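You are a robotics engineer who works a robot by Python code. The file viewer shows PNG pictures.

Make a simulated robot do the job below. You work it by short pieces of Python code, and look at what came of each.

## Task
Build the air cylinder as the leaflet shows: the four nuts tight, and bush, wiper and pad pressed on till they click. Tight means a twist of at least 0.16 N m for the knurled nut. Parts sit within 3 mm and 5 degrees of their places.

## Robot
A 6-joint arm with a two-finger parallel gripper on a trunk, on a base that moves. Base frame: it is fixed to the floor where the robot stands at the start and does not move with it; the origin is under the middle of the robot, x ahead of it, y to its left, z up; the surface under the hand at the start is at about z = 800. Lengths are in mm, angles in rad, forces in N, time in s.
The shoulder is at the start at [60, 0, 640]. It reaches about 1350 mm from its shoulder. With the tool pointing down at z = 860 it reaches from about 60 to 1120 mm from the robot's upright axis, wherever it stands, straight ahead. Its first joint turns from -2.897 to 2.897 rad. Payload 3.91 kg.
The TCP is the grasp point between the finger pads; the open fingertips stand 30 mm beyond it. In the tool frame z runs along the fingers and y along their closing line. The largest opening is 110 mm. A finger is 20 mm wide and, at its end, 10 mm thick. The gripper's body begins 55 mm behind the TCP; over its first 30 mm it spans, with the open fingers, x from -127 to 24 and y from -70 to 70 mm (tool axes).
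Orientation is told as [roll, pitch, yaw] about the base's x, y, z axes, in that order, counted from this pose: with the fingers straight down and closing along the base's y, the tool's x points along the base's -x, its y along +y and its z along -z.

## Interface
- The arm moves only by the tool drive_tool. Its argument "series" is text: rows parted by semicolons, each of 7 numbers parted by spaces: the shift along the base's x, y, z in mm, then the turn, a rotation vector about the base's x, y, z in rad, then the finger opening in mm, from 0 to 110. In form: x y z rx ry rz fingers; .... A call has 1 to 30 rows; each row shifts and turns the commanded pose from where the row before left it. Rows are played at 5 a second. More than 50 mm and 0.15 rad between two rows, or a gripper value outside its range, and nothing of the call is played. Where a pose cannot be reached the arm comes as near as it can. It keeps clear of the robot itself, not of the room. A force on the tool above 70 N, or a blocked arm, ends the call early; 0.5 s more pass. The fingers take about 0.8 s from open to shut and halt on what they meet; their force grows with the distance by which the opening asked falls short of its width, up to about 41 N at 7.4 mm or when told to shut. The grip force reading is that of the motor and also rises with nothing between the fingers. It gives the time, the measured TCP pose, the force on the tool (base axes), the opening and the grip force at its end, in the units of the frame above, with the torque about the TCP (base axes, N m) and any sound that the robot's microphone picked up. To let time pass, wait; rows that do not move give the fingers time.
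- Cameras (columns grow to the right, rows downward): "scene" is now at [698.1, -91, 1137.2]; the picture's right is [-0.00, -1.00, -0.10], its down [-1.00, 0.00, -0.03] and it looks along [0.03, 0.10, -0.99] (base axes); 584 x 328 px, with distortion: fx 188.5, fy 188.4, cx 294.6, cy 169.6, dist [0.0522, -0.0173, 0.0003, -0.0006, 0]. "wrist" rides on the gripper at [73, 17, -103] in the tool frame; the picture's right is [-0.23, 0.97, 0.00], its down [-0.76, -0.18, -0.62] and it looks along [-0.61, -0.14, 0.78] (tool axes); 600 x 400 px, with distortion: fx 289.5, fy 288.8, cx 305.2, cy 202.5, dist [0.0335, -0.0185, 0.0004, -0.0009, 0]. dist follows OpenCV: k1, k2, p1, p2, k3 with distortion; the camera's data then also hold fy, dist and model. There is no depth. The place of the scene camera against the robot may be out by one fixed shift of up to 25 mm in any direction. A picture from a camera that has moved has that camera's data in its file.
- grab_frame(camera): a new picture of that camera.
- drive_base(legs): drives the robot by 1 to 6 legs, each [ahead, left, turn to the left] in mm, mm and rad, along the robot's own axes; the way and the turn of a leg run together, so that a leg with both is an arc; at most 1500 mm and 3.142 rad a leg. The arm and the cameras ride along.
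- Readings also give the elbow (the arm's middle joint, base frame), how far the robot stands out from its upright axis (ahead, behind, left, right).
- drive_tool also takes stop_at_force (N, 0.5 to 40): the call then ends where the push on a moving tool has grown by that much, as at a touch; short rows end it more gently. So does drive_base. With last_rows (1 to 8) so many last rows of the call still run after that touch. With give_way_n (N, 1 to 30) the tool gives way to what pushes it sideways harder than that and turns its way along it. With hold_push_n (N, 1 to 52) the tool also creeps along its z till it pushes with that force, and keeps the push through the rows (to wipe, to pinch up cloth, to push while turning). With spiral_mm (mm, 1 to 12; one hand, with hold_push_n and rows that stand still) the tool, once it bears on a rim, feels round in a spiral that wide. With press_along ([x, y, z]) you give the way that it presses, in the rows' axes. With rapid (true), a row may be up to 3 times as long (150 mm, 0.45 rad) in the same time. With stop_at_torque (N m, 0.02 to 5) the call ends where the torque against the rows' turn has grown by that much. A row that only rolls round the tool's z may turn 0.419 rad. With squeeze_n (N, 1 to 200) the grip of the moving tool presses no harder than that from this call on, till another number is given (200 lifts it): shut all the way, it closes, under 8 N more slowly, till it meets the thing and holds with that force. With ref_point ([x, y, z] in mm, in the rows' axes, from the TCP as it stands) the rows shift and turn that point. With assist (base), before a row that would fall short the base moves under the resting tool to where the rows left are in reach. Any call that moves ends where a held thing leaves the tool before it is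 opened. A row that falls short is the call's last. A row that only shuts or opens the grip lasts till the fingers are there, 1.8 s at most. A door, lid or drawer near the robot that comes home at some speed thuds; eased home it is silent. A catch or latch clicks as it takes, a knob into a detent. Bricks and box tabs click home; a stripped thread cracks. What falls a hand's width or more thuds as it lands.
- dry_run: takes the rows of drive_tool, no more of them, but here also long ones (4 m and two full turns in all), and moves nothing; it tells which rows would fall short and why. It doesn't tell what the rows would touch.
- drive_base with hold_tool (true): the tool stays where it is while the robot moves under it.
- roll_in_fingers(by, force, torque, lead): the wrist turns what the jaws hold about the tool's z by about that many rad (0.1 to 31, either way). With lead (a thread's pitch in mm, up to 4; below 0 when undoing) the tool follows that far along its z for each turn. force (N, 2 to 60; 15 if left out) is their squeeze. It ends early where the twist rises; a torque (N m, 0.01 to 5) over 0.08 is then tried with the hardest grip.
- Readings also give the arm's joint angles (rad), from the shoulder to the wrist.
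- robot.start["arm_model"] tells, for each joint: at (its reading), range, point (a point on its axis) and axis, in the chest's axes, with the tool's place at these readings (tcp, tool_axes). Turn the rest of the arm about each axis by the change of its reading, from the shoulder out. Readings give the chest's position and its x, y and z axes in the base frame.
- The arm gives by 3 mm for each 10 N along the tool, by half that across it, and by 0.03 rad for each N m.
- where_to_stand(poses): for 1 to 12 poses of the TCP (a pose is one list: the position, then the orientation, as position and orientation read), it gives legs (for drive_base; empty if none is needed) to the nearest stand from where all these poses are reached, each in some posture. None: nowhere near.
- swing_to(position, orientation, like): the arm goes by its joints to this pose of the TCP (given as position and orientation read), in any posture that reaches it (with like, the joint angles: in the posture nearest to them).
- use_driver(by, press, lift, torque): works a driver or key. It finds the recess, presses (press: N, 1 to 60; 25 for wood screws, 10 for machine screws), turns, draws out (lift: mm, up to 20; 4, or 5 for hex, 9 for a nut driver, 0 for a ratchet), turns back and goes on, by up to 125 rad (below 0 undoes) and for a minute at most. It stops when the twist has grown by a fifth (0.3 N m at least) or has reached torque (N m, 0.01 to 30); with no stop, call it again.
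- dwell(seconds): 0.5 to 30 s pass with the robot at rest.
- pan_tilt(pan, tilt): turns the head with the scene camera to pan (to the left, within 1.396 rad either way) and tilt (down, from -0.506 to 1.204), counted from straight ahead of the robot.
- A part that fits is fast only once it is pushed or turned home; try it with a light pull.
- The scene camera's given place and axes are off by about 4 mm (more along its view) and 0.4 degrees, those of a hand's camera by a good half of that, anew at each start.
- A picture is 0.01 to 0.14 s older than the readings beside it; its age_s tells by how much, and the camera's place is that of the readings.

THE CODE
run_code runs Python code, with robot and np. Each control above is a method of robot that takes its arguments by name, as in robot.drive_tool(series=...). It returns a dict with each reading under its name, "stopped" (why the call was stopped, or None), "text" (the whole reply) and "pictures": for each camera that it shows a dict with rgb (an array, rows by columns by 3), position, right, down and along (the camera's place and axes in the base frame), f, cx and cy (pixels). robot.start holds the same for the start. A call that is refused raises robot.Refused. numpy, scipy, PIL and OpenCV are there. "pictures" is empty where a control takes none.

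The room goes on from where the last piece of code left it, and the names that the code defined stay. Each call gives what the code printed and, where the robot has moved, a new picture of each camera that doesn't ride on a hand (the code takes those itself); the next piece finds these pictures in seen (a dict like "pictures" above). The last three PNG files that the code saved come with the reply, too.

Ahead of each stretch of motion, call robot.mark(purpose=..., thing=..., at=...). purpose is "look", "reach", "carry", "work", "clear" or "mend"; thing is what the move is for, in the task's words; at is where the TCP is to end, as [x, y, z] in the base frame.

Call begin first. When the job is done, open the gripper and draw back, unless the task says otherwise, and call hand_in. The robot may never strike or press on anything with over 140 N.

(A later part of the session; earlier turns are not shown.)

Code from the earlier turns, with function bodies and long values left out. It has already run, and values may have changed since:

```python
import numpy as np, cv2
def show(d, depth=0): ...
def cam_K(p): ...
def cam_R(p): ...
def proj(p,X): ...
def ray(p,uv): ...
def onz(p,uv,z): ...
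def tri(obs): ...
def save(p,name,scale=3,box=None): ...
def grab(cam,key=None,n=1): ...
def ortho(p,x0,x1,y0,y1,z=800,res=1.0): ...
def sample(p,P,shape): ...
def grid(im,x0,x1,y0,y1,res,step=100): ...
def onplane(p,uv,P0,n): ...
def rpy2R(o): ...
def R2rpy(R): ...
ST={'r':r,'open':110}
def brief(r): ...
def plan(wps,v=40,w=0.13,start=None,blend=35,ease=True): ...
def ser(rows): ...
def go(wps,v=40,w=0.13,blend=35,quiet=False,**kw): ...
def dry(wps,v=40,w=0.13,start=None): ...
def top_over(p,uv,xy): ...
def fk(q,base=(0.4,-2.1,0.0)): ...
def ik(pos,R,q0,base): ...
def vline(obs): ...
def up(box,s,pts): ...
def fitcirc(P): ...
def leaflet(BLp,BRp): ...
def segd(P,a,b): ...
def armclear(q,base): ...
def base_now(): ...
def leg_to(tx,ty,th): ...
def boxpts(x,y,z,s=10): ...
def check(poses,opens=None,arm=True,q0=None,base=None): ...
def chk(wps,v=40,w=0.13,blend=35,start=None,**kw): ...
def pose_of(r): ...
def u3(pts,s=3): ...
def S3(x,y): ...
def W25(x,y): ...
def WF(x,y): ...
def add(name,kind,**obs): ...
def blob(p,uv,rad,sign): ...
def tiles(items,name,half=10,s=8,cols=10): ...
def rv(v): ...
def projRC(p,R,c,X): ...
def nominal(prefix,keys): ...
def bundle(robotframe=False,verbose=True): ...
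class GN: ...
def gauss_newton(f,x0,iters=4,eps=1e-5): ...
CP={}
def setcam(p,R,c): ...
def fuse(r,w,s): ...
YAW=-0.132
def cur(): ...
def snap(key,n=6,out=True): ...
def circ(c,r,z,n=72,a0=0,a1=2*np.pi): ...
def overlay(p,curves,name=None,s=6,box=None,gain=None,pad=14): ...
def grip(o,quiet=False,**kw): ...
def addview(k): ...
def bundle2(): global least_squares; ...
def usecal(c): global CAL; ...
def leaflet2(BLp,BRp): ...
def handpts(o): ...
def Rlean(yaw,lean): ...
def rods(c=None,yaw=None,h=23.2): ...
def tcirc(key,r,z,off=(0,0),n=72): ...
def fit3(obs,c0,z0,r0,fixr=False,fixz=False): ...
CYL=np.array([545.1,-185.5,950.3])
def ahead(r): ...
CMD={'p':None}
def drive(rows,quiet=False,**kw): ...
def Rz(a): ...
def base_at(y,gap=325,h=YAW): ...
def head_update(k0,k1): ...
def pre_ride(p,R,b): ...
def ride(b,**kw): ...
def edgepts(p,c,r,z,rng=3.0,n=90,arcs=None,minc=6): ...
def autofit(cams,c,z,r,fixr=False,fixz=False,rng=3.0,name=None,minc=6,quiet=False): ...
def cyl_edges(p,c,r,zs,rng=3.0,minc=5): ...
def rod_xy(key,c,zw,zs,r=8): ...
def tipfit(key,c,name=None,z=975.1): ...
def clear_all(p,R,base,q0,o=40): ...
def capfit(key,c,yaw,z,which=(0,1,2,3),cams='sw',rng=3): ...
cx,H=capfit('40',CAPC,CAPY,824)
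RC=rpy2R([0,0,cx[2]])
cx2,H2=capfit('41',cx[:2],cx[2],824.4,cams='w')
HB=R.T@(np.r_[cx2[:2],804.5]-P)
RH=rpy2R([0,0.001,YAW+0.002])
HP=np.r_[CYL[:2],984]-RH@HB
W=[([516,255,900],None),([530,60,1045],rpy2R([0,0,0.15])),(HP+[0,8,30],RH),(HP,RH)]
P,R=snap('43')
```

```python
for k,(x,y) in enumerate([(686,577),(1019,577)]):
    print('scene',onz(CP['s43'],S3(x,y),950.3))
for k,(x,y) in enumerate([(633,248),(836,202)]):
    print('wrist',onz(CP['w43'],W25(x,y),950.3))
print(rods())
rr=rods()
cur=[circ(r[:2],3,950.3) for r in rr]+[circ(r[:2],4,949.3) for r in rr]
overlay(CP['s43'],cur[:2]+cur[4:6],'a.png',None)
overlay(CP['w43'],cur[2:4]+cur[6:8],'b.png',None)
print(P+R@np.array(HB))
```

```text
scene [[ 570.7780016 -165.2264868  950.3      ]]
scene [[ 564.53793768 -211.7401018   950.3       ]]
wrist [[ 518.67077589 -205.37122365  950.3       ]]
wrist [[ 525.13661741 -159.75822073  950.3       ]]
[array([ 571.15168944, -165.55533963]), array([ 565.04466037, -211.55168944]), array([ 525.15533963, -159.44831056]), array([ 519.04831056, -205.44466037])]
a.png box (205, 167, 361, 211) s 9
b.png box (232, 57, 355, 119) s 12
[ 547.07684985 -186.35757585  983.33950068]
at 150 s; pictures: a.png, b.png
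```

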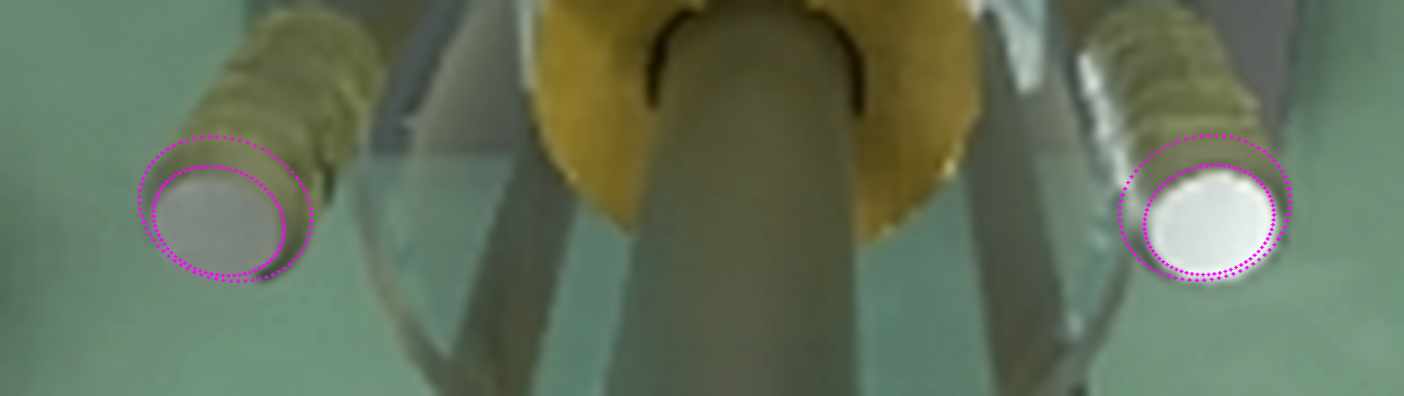

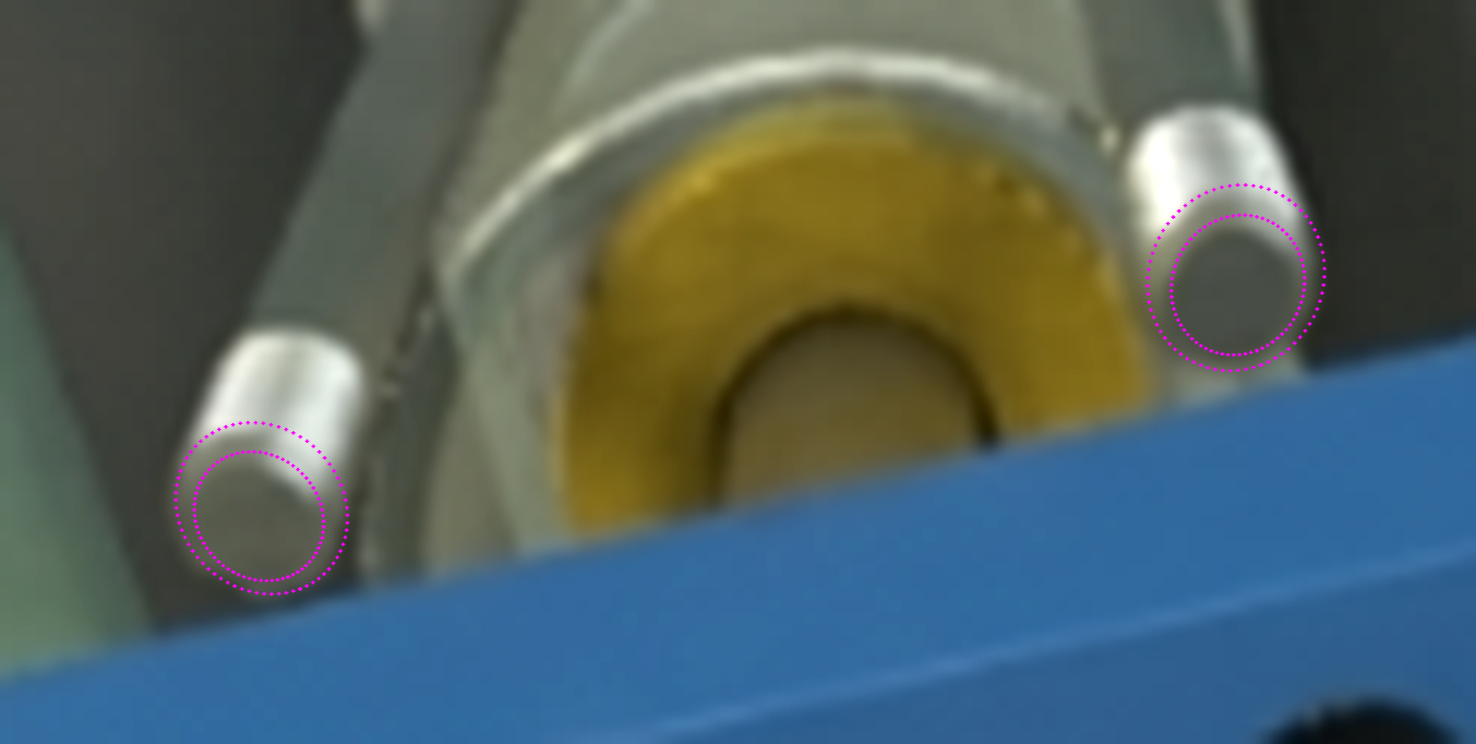

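```python
robot.mark(purpose="carry",thing="blue cap",at=[542.5,-185.4,946.5])
rows=[[-0.6,-0.4,-3,0,0,0,0]]+[[0,0,-4,0,0,0,0]]*6+[[0,0,-2,0,0,0,0]]
r=drive(rows,stop_at_force=6)
P,R=snap('44')
print(P+R@np.array(HB), CMD['p'])
```

```text
t 152.4 pos [543.5, -186.5, 987.6] ori [0.002, -0.003, -0.131] F [-0.5, 0.2, -2.3] M [-0.01, 0.05, -0.02] w 63.3 g 41.0 stop None
    joint angles: [0.236, -0.271, 0.0, 1.979, 0.003, 1.431, -0.239]
    joints allow a turn about the tool's z of: [3.142, -2.618]
    actual-cmd [ 1.1 -1.3 -1.6] [-0.0022  0.0014 -0.0017]
fused [ 542.52 -185.75  988.03] [ 0.0017 -0.0011 -0.1306]
[ 544.79172554 -185.84484888  955.53660149] [ 542.44567729 -185.2049186   989.16433898]
at 152 s; pictures: scene, s.png, w.png
```

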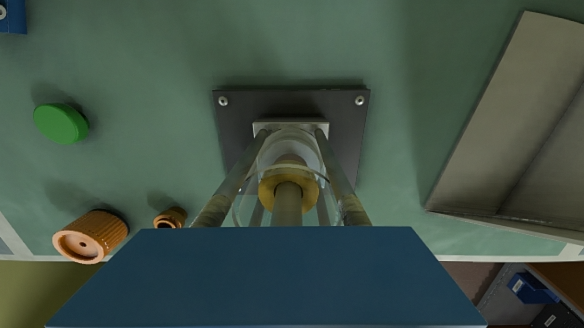

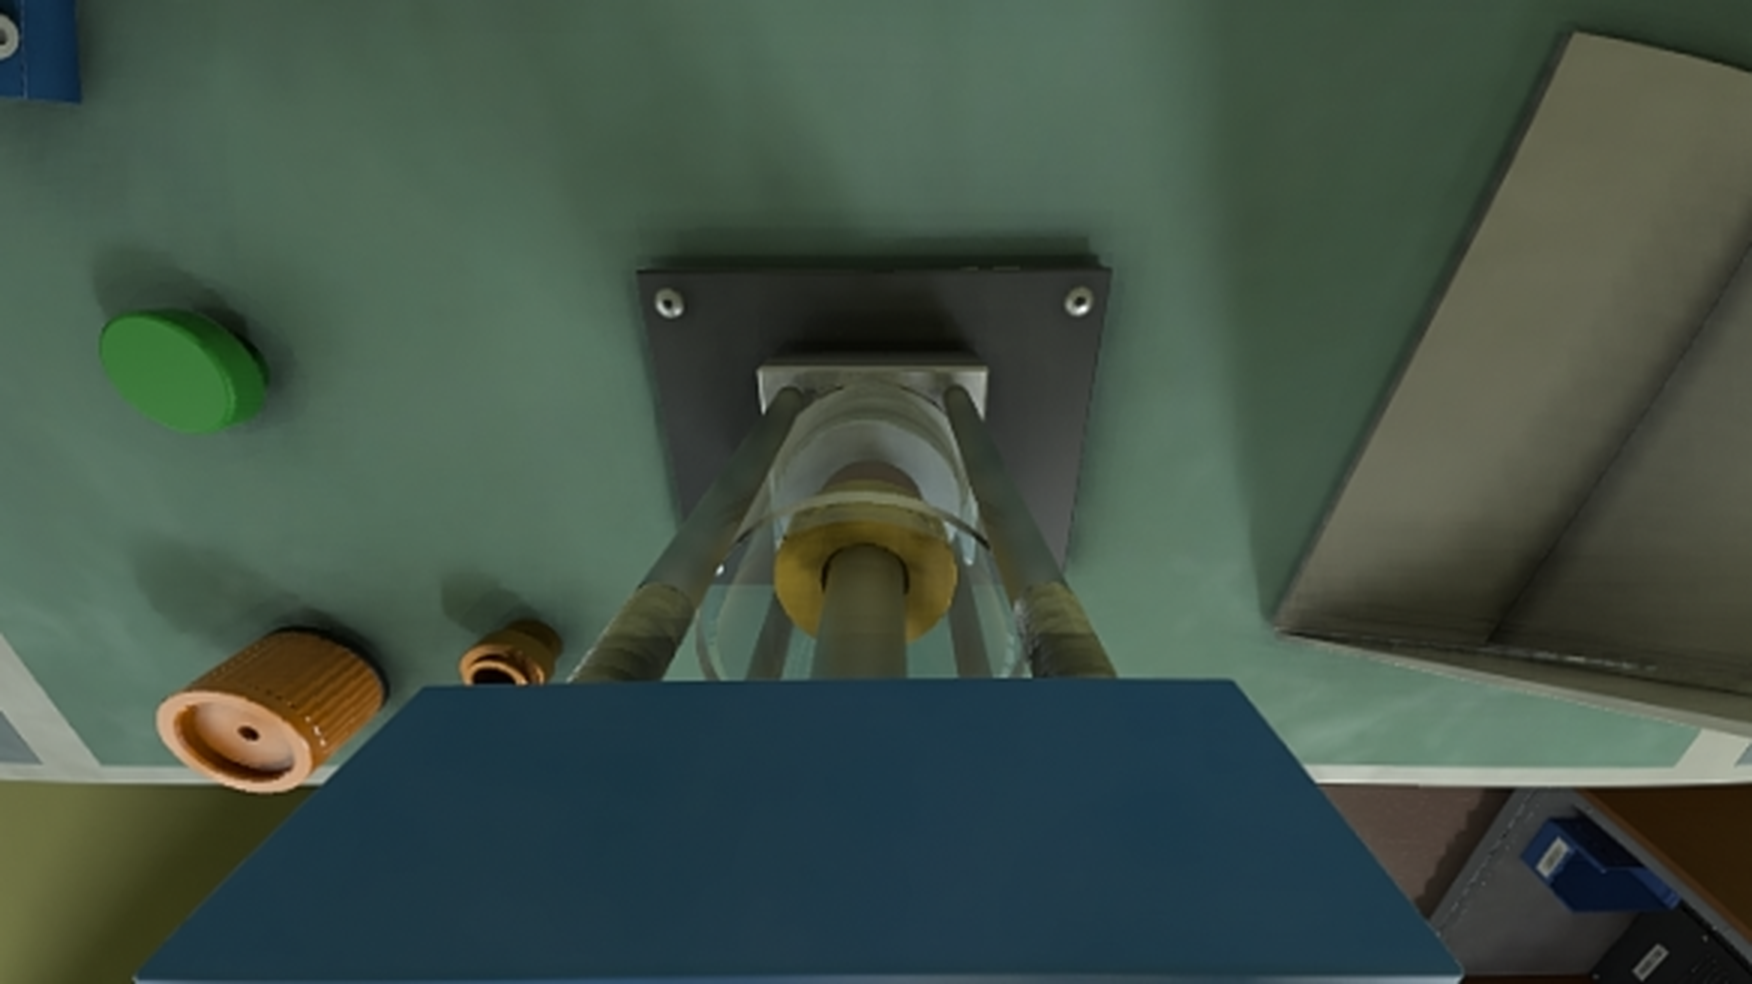

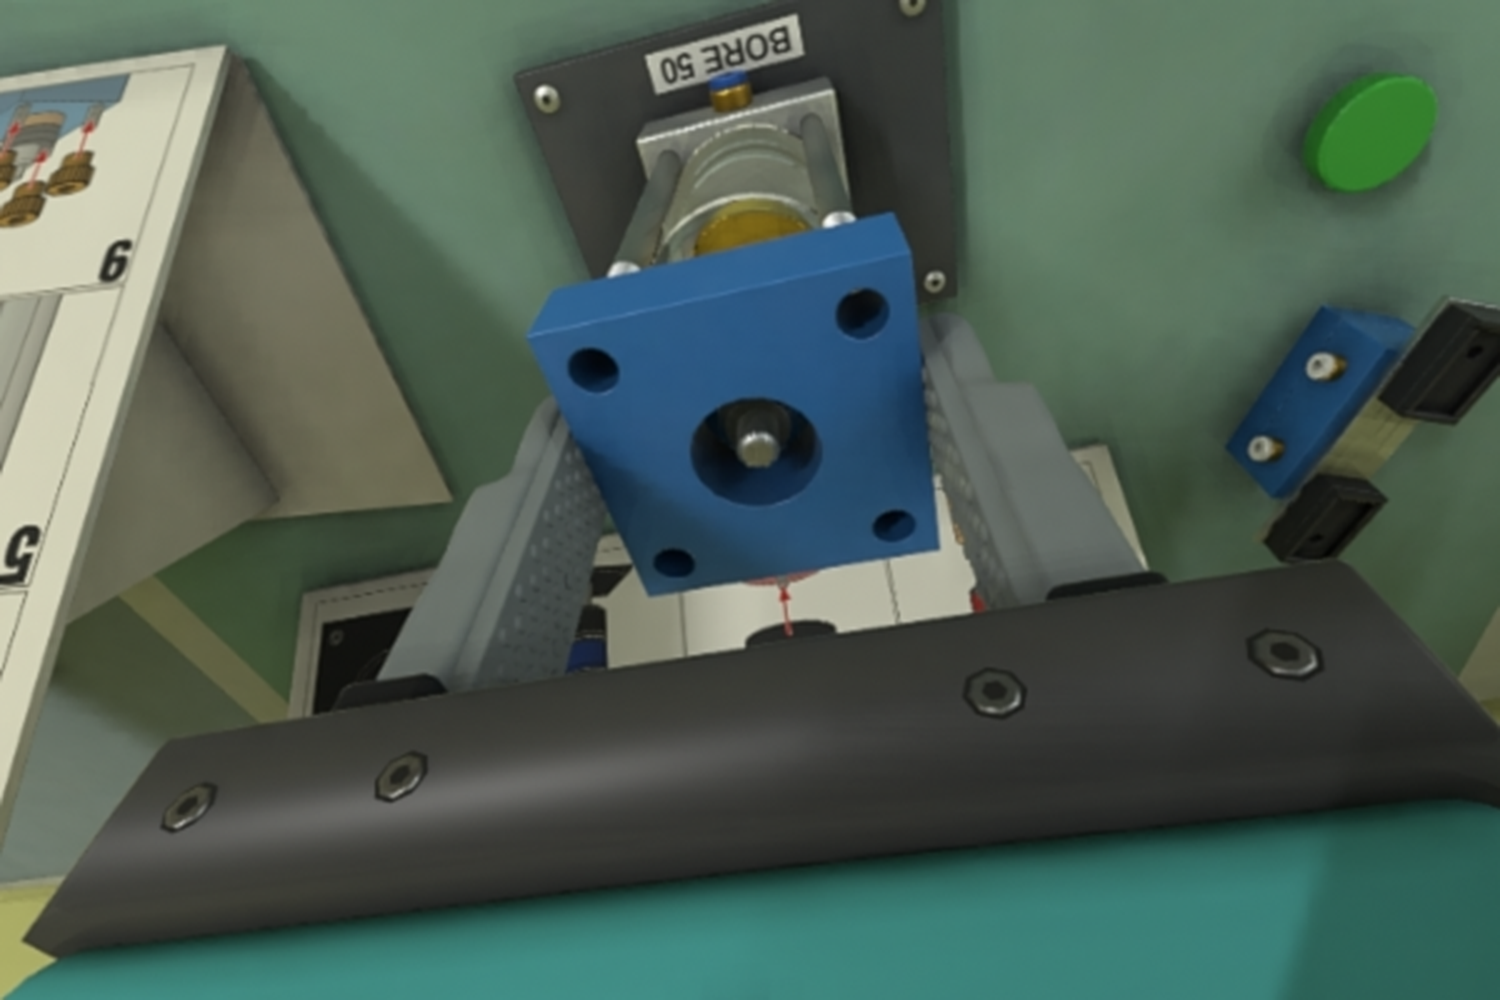

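```python
rows=[[0,0,-2,0,0,0,0]]*6+[[0,0,-4,0,0,0,0]]*6+[[0,0,-1.5,0,0,0,0]]*6
r=drive(rows,stop_at_force=10)
P,R=snap('45')
print(P+R@np.array(HB), CMD['p'])
```

```text
t 156.6 pos [542.7, -186.1, 946.8] ori [-0.005, 0.0, -0.129] F [0.2, -3.0, -1.5] M [-0.12, -0.02, 0.03] w 63.3 g 40.9 stop stopped in row 18: the force on the tool changed by as much as was asked; the commanded pose now lies on the row's line, as far along as the tool got
    joint angles: [0.229, -0.267, 0.0, 2.051, -0.005, 1.353, -0.232]
    joints allow a turn about the tool's z of: [3.142, -2.618]
    stopped in row 18: the force on the tool changed by as much as was asked; the commanded pose now lies on the row's line, as far along as the tool got
fused [ 542.04 -184.95  946.87] [-0.006  -0.0009 -0.1305]
[ 544.27204156 -185.28778962  914.37951591] None
at 157 s; pictures: scene, s.png, w.png
```

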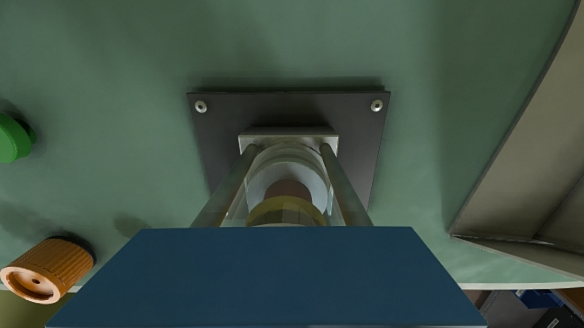

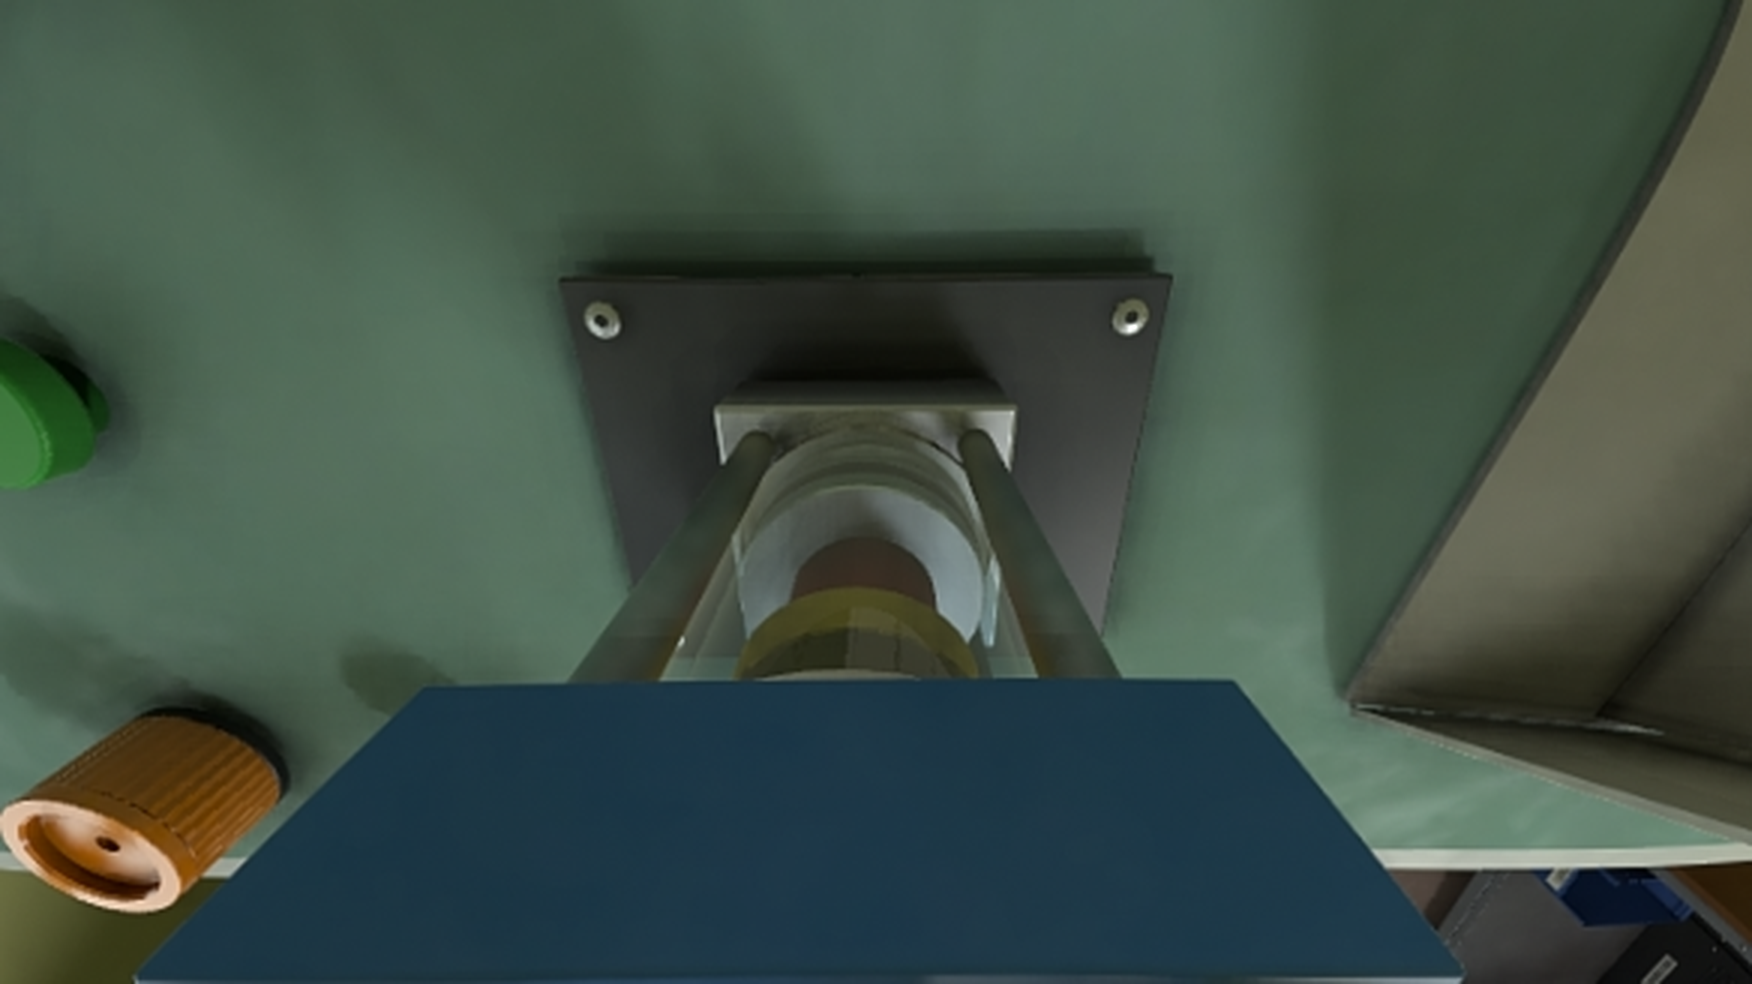

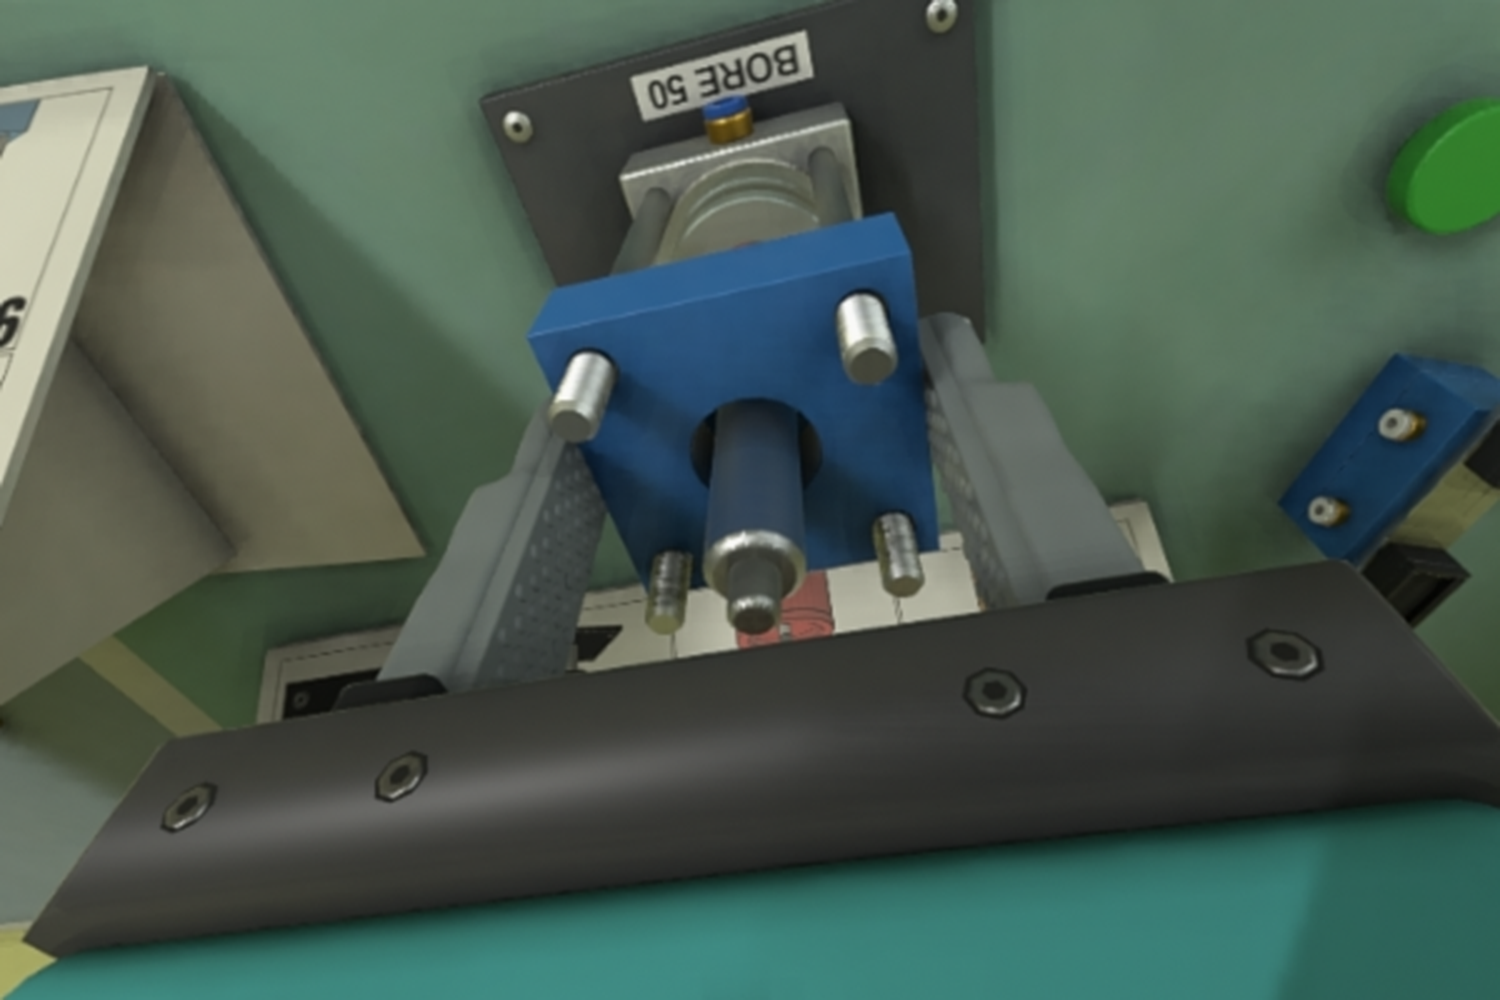

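```python
RY=rpy2R([0,0,YAW])
wps=[([542.3,-185.2,1030],RY,80),([478,-34.2,1010],RY,60),([477.9,-34.2,885],RY,50)]
print(chk(wps))
```

```text
Traceback (most recent call last):
  File "code81", line 3, in <module>
    print(chk(wps))
          ~~~^^^^^
  File "code17", line 32, in chk
    rows,poses=plan(wps,v,w,blend=blend,start=start); print(len(rows),'rows'); check(poses,[r[6] for r in rows],**kw); return rows
               ~~~~^^^^^^^^^^^^^^^^^^^^^^^^^^^^^^^^^
  File "code5", line 24, in plan
    p,R=start if start else cur(); o=ST['open']
                            ~~~^^
TypeError: 'list' object is not callable
at 157 s; pictures: none, as the robot has not moved
```

```python
import dis
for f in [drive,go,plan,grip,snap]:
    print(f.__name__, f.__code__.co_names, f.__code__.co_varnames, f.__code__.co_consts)
print(type(ST['fused']), ST['fused'], ST['fused_for'] is ST['r'], type(ST['fused_for']))
print([k for k in ST['r'].keys()])
dis.dis(drive)
```

```text
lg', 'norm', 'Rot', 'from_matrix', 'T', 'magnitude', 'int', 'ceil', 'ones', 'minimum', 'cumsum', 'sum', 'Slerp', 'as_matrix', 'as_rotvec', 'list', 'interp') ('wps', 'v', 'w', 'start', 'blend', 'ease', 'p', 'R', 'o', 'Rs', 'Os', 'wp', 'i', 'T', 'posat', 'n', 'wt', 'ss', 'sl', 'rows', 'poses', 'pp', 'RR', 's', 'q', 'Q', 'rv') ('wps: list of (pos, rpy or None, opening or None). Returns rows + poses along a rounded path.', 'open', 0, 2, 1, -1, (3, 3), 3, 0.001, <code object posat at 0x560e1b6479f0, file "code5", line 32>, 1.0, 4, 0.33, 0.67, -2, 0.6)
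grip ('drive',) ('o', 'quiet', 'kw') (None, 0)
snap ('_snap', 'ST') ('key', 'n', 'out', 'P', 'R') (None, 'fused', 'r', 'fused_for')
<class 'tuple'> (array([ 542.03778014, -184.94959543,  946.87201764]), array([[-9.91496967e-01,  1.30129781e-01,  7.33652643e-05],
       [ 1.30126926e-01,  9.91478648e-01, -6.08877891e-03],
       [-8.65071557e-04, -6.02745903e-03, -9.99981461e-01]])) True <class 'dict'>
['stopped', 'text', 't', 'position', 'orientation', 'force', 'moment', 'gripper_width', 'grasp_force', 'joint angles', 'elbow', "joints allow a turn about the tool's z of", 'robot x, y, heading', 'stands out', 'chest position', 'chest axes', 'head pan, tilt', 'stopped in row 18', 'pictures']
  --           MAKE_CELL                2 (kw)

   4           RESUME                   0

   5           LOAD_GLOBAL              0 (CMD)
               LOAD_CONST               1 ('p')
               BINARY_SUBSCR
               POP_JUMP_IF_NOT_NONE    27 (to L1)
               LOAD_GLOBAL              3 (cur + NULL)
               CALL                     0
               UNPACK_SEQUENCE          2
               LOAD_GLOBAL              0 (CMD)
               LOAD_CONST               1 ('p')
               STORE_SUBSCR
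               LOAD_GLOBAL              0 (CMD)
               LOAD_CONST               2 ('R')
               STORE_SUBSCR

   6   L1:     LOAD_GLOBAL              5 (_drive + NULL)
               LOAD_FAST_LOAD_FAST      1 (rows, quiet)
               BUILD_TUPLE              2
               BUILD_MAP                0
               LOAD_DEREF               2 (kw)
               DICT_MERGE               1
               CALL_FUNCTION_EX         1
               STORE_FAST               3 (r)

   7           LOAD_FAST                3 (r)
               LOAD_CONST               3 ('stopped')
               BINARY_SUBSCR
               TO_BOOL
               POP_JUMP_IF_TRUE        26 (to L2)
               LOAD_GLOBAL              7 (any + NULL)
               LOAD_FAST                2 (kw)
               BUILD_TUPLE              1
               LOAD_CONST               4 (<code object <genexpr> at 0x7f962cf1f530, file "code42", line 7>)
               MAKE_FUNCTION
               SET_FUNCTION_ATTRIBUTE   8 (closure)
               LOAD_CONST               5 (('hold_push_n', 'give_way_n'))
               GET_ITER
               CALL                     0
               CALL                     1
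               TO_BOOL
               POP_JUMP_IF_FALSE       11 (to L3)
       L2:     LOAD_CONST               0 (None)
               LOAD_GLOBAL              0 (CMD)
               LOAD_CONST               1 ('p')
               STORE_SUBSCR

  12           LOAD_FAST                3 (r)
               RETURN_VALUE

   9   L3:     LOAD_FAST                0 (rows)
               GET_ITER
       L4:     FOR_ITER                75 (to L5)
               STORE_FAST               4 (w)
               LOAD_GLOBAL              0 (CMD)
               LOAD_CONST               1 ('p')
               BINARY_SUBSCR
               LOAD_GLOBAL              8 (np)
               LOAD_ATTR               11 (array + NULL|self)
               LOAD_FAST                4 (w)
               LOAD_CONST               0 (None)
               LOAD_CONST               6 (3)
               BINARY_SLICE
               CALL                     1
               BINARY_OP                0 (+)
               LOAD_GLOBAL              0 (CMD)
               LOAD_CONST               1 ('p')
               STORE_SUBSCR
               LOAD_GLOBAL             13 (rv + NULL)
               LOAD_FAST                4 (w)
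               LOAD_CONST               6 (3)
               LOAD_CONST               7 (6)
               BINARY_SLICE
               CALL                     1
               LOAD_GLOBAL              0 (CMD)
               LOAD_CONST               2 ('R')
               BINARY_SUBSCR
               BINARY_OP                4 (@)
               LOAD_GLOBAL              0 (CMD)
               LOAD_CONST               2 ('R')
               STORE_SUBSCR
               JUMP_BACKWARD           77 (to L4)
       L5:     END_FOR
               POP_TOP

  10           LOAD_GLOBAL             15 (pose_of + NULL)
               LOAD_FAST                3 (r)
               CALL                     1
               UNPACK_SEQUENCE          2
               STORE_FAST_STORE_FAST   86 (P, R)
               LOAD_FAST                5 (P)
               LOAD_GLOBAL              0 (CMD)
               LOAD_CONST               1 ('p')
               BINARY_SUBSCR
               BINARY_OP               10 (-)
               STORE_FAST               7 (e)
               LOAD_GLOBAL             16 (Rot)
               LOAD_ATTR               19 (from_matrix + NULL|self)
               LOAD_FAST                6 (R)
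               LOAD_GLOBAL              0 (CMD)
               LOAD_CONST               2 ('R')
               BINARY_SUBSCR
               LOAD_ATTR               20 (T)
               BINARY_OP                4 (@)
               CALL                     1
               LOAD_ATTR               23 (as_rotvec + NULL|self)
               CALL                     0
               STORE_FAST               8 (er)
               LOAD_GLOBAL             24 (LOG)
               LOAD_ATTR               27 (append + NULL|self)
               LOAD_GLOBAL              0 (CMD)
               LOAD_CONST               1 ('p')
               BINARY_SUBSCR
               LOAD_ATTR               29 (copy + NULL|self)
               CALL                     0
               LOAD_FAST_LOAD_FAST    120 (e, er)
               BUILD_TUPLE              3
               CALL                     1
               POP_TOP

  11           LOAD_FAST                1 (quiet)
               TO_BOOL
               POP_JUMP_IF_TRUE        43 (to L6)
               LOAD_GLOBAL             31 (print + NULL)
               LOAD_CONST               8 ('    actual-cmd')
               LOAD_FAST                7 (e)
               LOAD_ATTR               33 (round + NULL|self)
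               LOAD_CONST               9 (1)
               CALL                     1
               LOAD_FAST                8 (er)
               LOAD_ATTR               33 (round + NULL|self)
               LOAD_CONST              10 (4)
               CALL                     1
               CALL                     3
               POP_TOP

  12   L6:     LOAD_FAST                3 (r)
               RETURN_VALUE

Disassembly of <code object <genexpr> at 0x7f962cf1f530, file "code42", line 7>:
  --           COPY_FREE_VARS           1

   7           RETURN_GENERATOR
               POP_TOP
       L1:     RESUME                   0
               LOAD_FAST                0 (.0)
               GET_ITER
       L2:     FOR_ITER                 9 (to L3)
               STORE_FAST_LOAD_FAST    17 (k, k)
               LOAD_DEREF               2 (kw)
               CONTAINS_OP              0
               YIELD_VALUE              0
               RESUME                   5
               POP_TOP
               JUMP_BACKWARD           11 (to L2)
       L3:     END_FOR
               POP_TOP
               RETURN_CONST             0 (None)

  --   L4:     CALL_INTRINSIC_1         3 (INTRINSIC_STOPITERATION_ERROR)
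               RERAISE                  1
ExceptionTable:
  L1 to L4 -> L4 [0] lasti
at 157 s; pictures: none, as the robot has not moved
```

```python
def cur():
    if CMD['p'] is not None: return CMD['p'].copy(), CMD['R'].copy()
    if ST.get('fused_for') is ST['r']: return ST['fused'][0].copy(), ST['fused'][1].copy()
    return pose_of(ST['r'])
CMD['p']=np.array([542.45,-185.2,946.9])
print(cur())
ST['open']=80
wps=[([542.45,-185.2,1030],RY,80),([478,-34.2,1010],RY,60),([477.9,-34.2,885],RY,50)]
rows=chk(wps)
ST['open']=0
print(np.round(rows,2))
```

```text
(array([ 542.45, -185.2 ,  946.9 ]), array([[-0.99164776,  0.1288938 ,  0.00459357],
       [ 0.1289115 ,  0.99164886,  0.00379029],
       [-0.00406666,  0.0043508 , -0.99998227]]))
12 rows
close: {'fing-cyl': (19, 0), 'palm-cyl': (39, 0), 'head-cyl': (44, 0)} ik err 0.0 q end [-0.11 -0.41  0.    2.27  0.    1.28  0.12]
[[ 0.000e+00  0.000e+00  1.233e+01 -0.000e+00  0.000e+00 -0.000e+00
   8.000e+01]
 [ 0.000e+00  0.000e+00  2.502e+01 -0.000e+00  0.000e+00 -0.000e+00
   8.000e+01]
 [-1.970e+00  4.610e+00  3.168e+01 -0.000e+00  0.000e+00 -0.000e+00
   8.000e+01]
 [-9.410e+00  2.205e+01  1.027e+01 -0.000e+00  0.000e+00 -0.000e+00
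   7.650e+01]
 [-1.445e+01  3.386e+01 -4.220e+00  0.000e+00  0.000e+00  0.000e+00
   7.198e+01]
 [-1.455e+01  3.410e+01 -4.520e+00  0.000e+00  0.000e+00  0.000e+00
   6.747e+01]
 [-1.424e+01  3.337e+01 -5.220e+00  0.000e+00  0.000e+00  0.000e+00
   6.295e+01]
 [-8.480e+00  1.984e+01 -1.825e+01  0.000e+00  0.000e+00  0.000e+00
   5.896e+01]
 [-1.380e+00  3.170e+00 -3.430e+01  0.000e+00  0.000e+00  0.000e+00
   5.598e+01]
 [-3.000e-02  0.000e+00 -3.735e+01  0.000e+00  0.000e+00  0.000e+00
   5.299e+01]
 [-2.000e-02  0.000e+00 -2.502e+01  0.000e+00  0.000e+00  0.000e+00
   5.099e+01]
 [-1.000e-02  0.000e+00 -1.233e+01  0.000e+00  0.000e+00  0.000e+00
   5.000e+01]]
at 157 s; pictures: none, as the robot has not moved
```

```python
robot.mark(purpose="clear",thing="blue cap",at=[542.5,-185.2,1030])
grip(80)
robot.mark(purpose="reach",thing="bush",at=[477.9,-34.2,848])
r=go(wps)
P,R=snap('46')
```

```text
t 157.6 pos [541.3, -182.7, 946.0] ori [0.004, 0.0, -0.131] F [0.6, -0.3, -0.5] M [-0.01, 0.04, -0.03] w 80.4 g 0.0 stop None
    mean force: [-0.11, -0.52, -0.35]
    joint angles: [0.23, -0.269, 0.0, 2.053, 0.003, 1.356, -0.236]
    joints allow a turn about the tool's z of: [3.142, -2.618]
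    actual-cmd [-1.2  2.5 -0.9] [ 0.0002  0.0041 -0.0017]
t 160.4 pos [477.0, -34.9, 887.6] ori [0.004, -0.004, -0.136] F [-0.1, 0.6, -0.2] M [0.0, 0.01, -0.01] w 50.3 g 0.0 stop None
    joint angles: [-0.117, -0.417, 0.0, 2.271, 0.002, 1.285, 0.119]
    joints allow a turn about the tool's z of: [2.793, -3.142]
    actual-cmd [-0.9 -0.7  2.6] [ 0.0034 -0.0045 -0.004 ]
fused [477.58 -34.39 886.29] [ 0.0031 -0.0018 -0.1363]
at 160 s; pictures: scene, s.png, w.png
```

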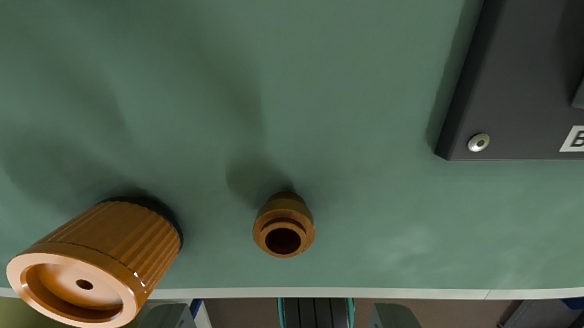

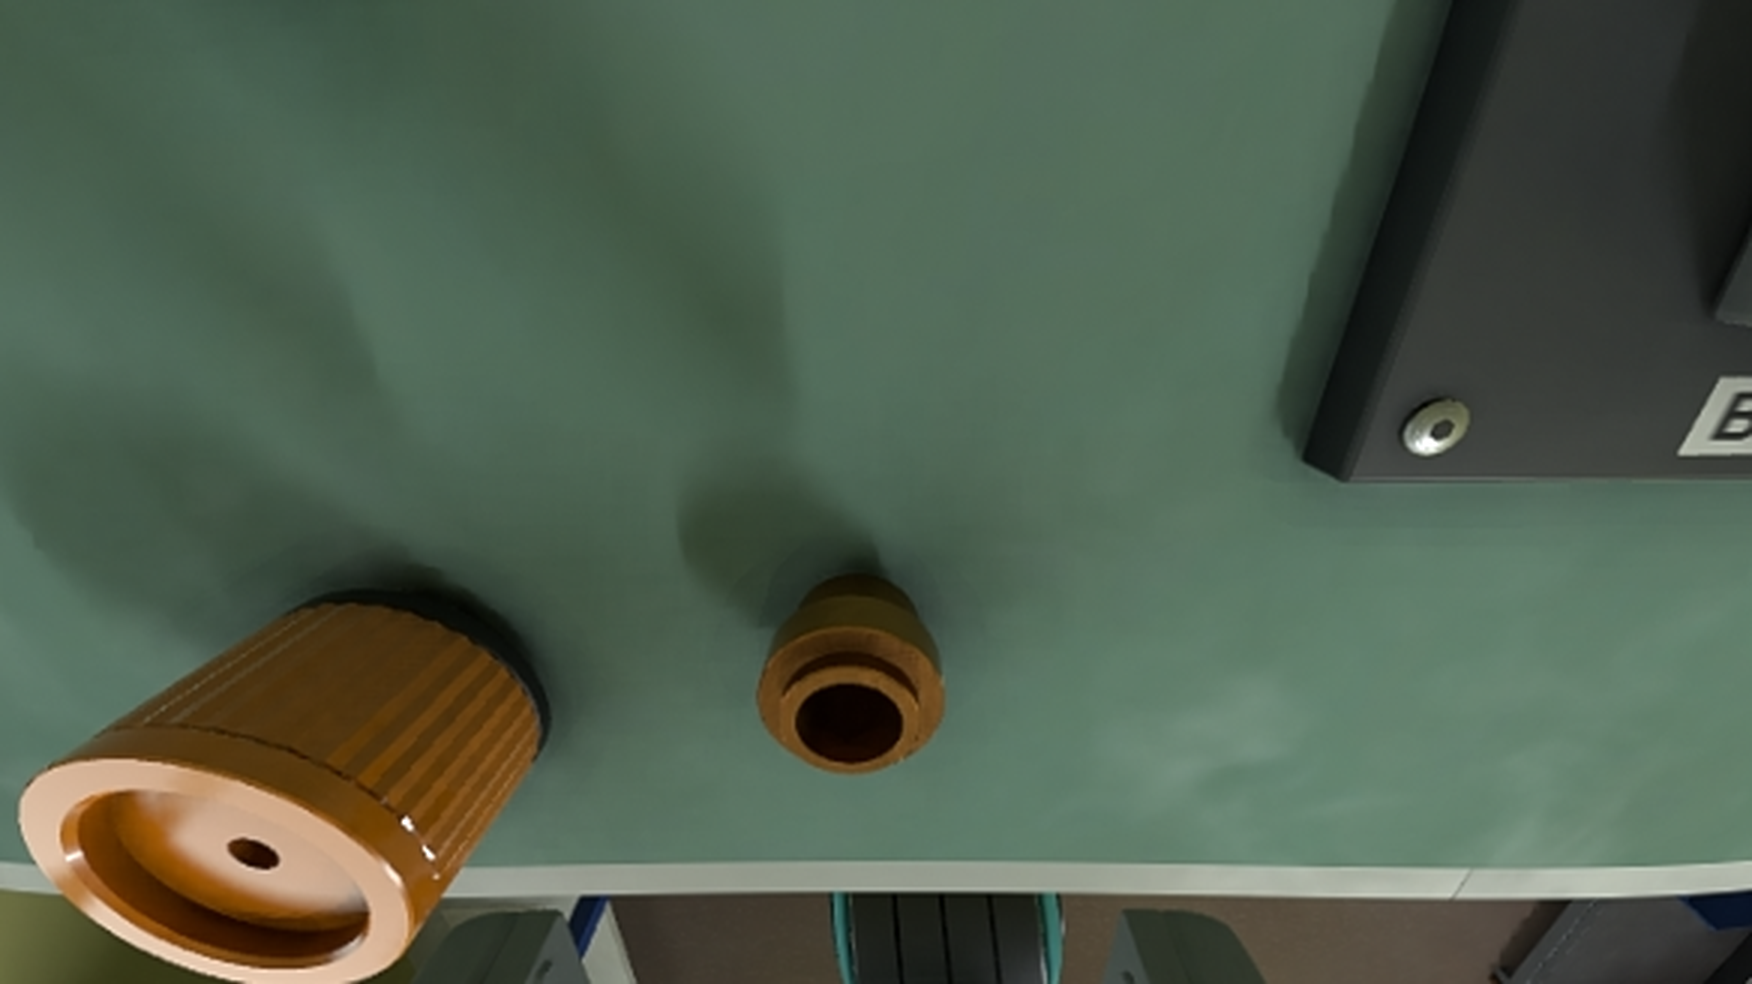

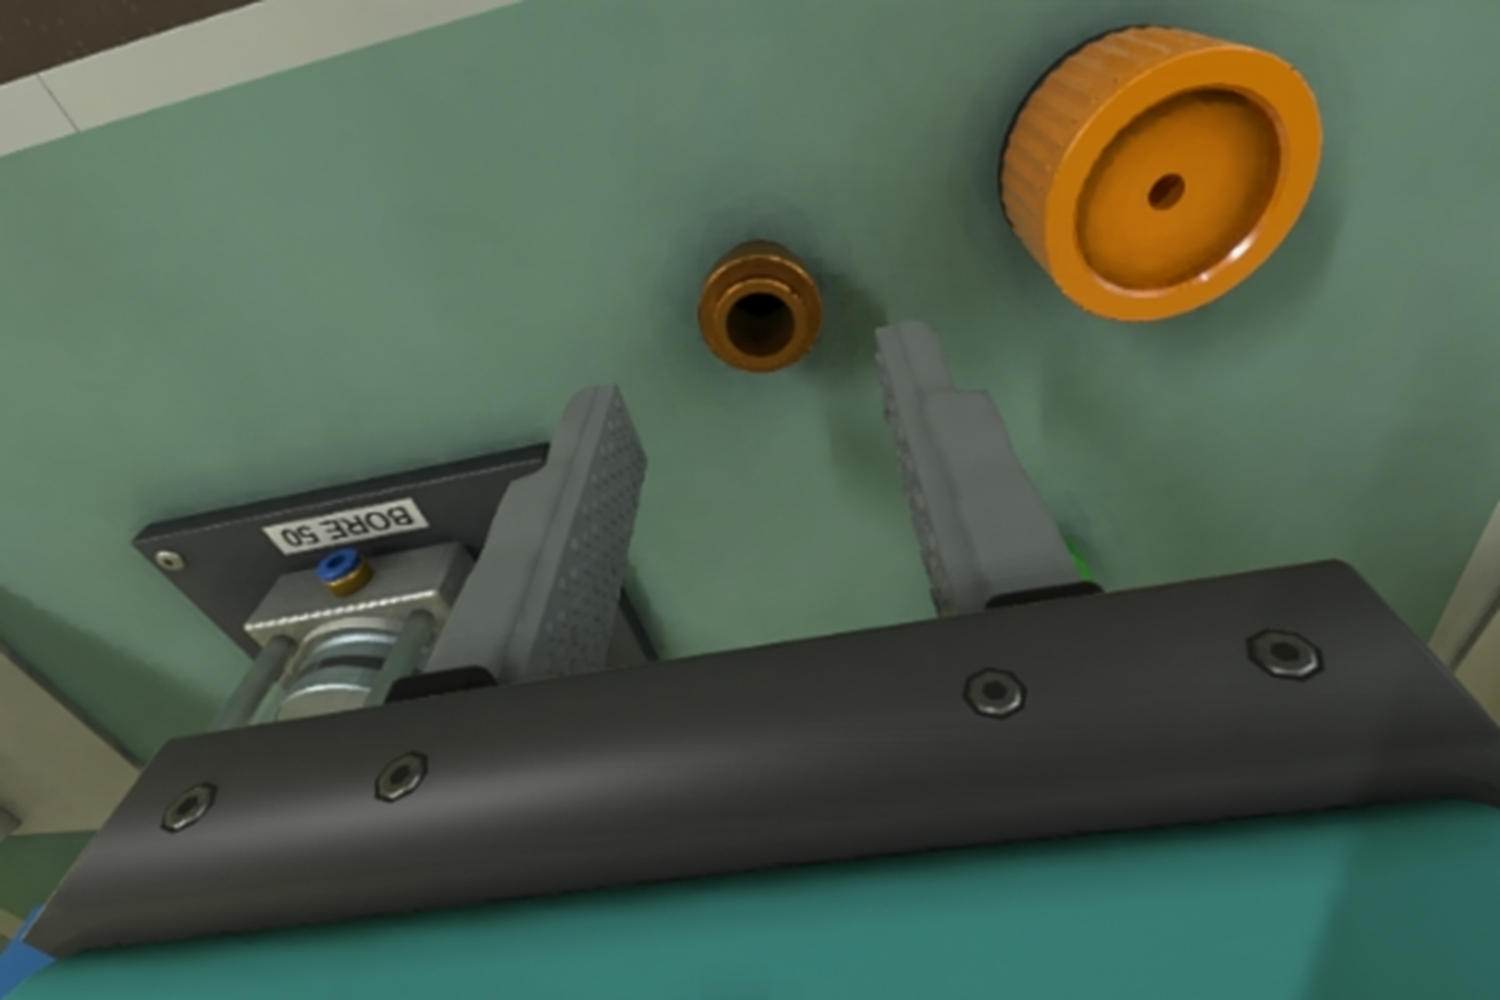

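```python
X=tri([(CP['s46'],S3(849,722)),(CP['w46'],W25(760,324))]); print(X)
c0=np.array(X[0] if isinstance(X,tuple) else X).ravel()
print(autofit([('s46',None),('w46',None)],c0[:2],c0[2],8.3,name=None))
save(CP['s46'],'a.png',14,(240,180,330,270))
save(CP['w46'],'b.png',16,(270,88,340,158))
```

```text
(array([476.97479979, -32.43052186, 824.27142963]), [0.1, 0.1])
fit [477.03 -32.47 824.77   8.09] med 0.08 [90, 90]
[477.02578261 -32.47295525 824.77452074   8.0900204 ]
at 160 s; pictures: a.png, b.png
```

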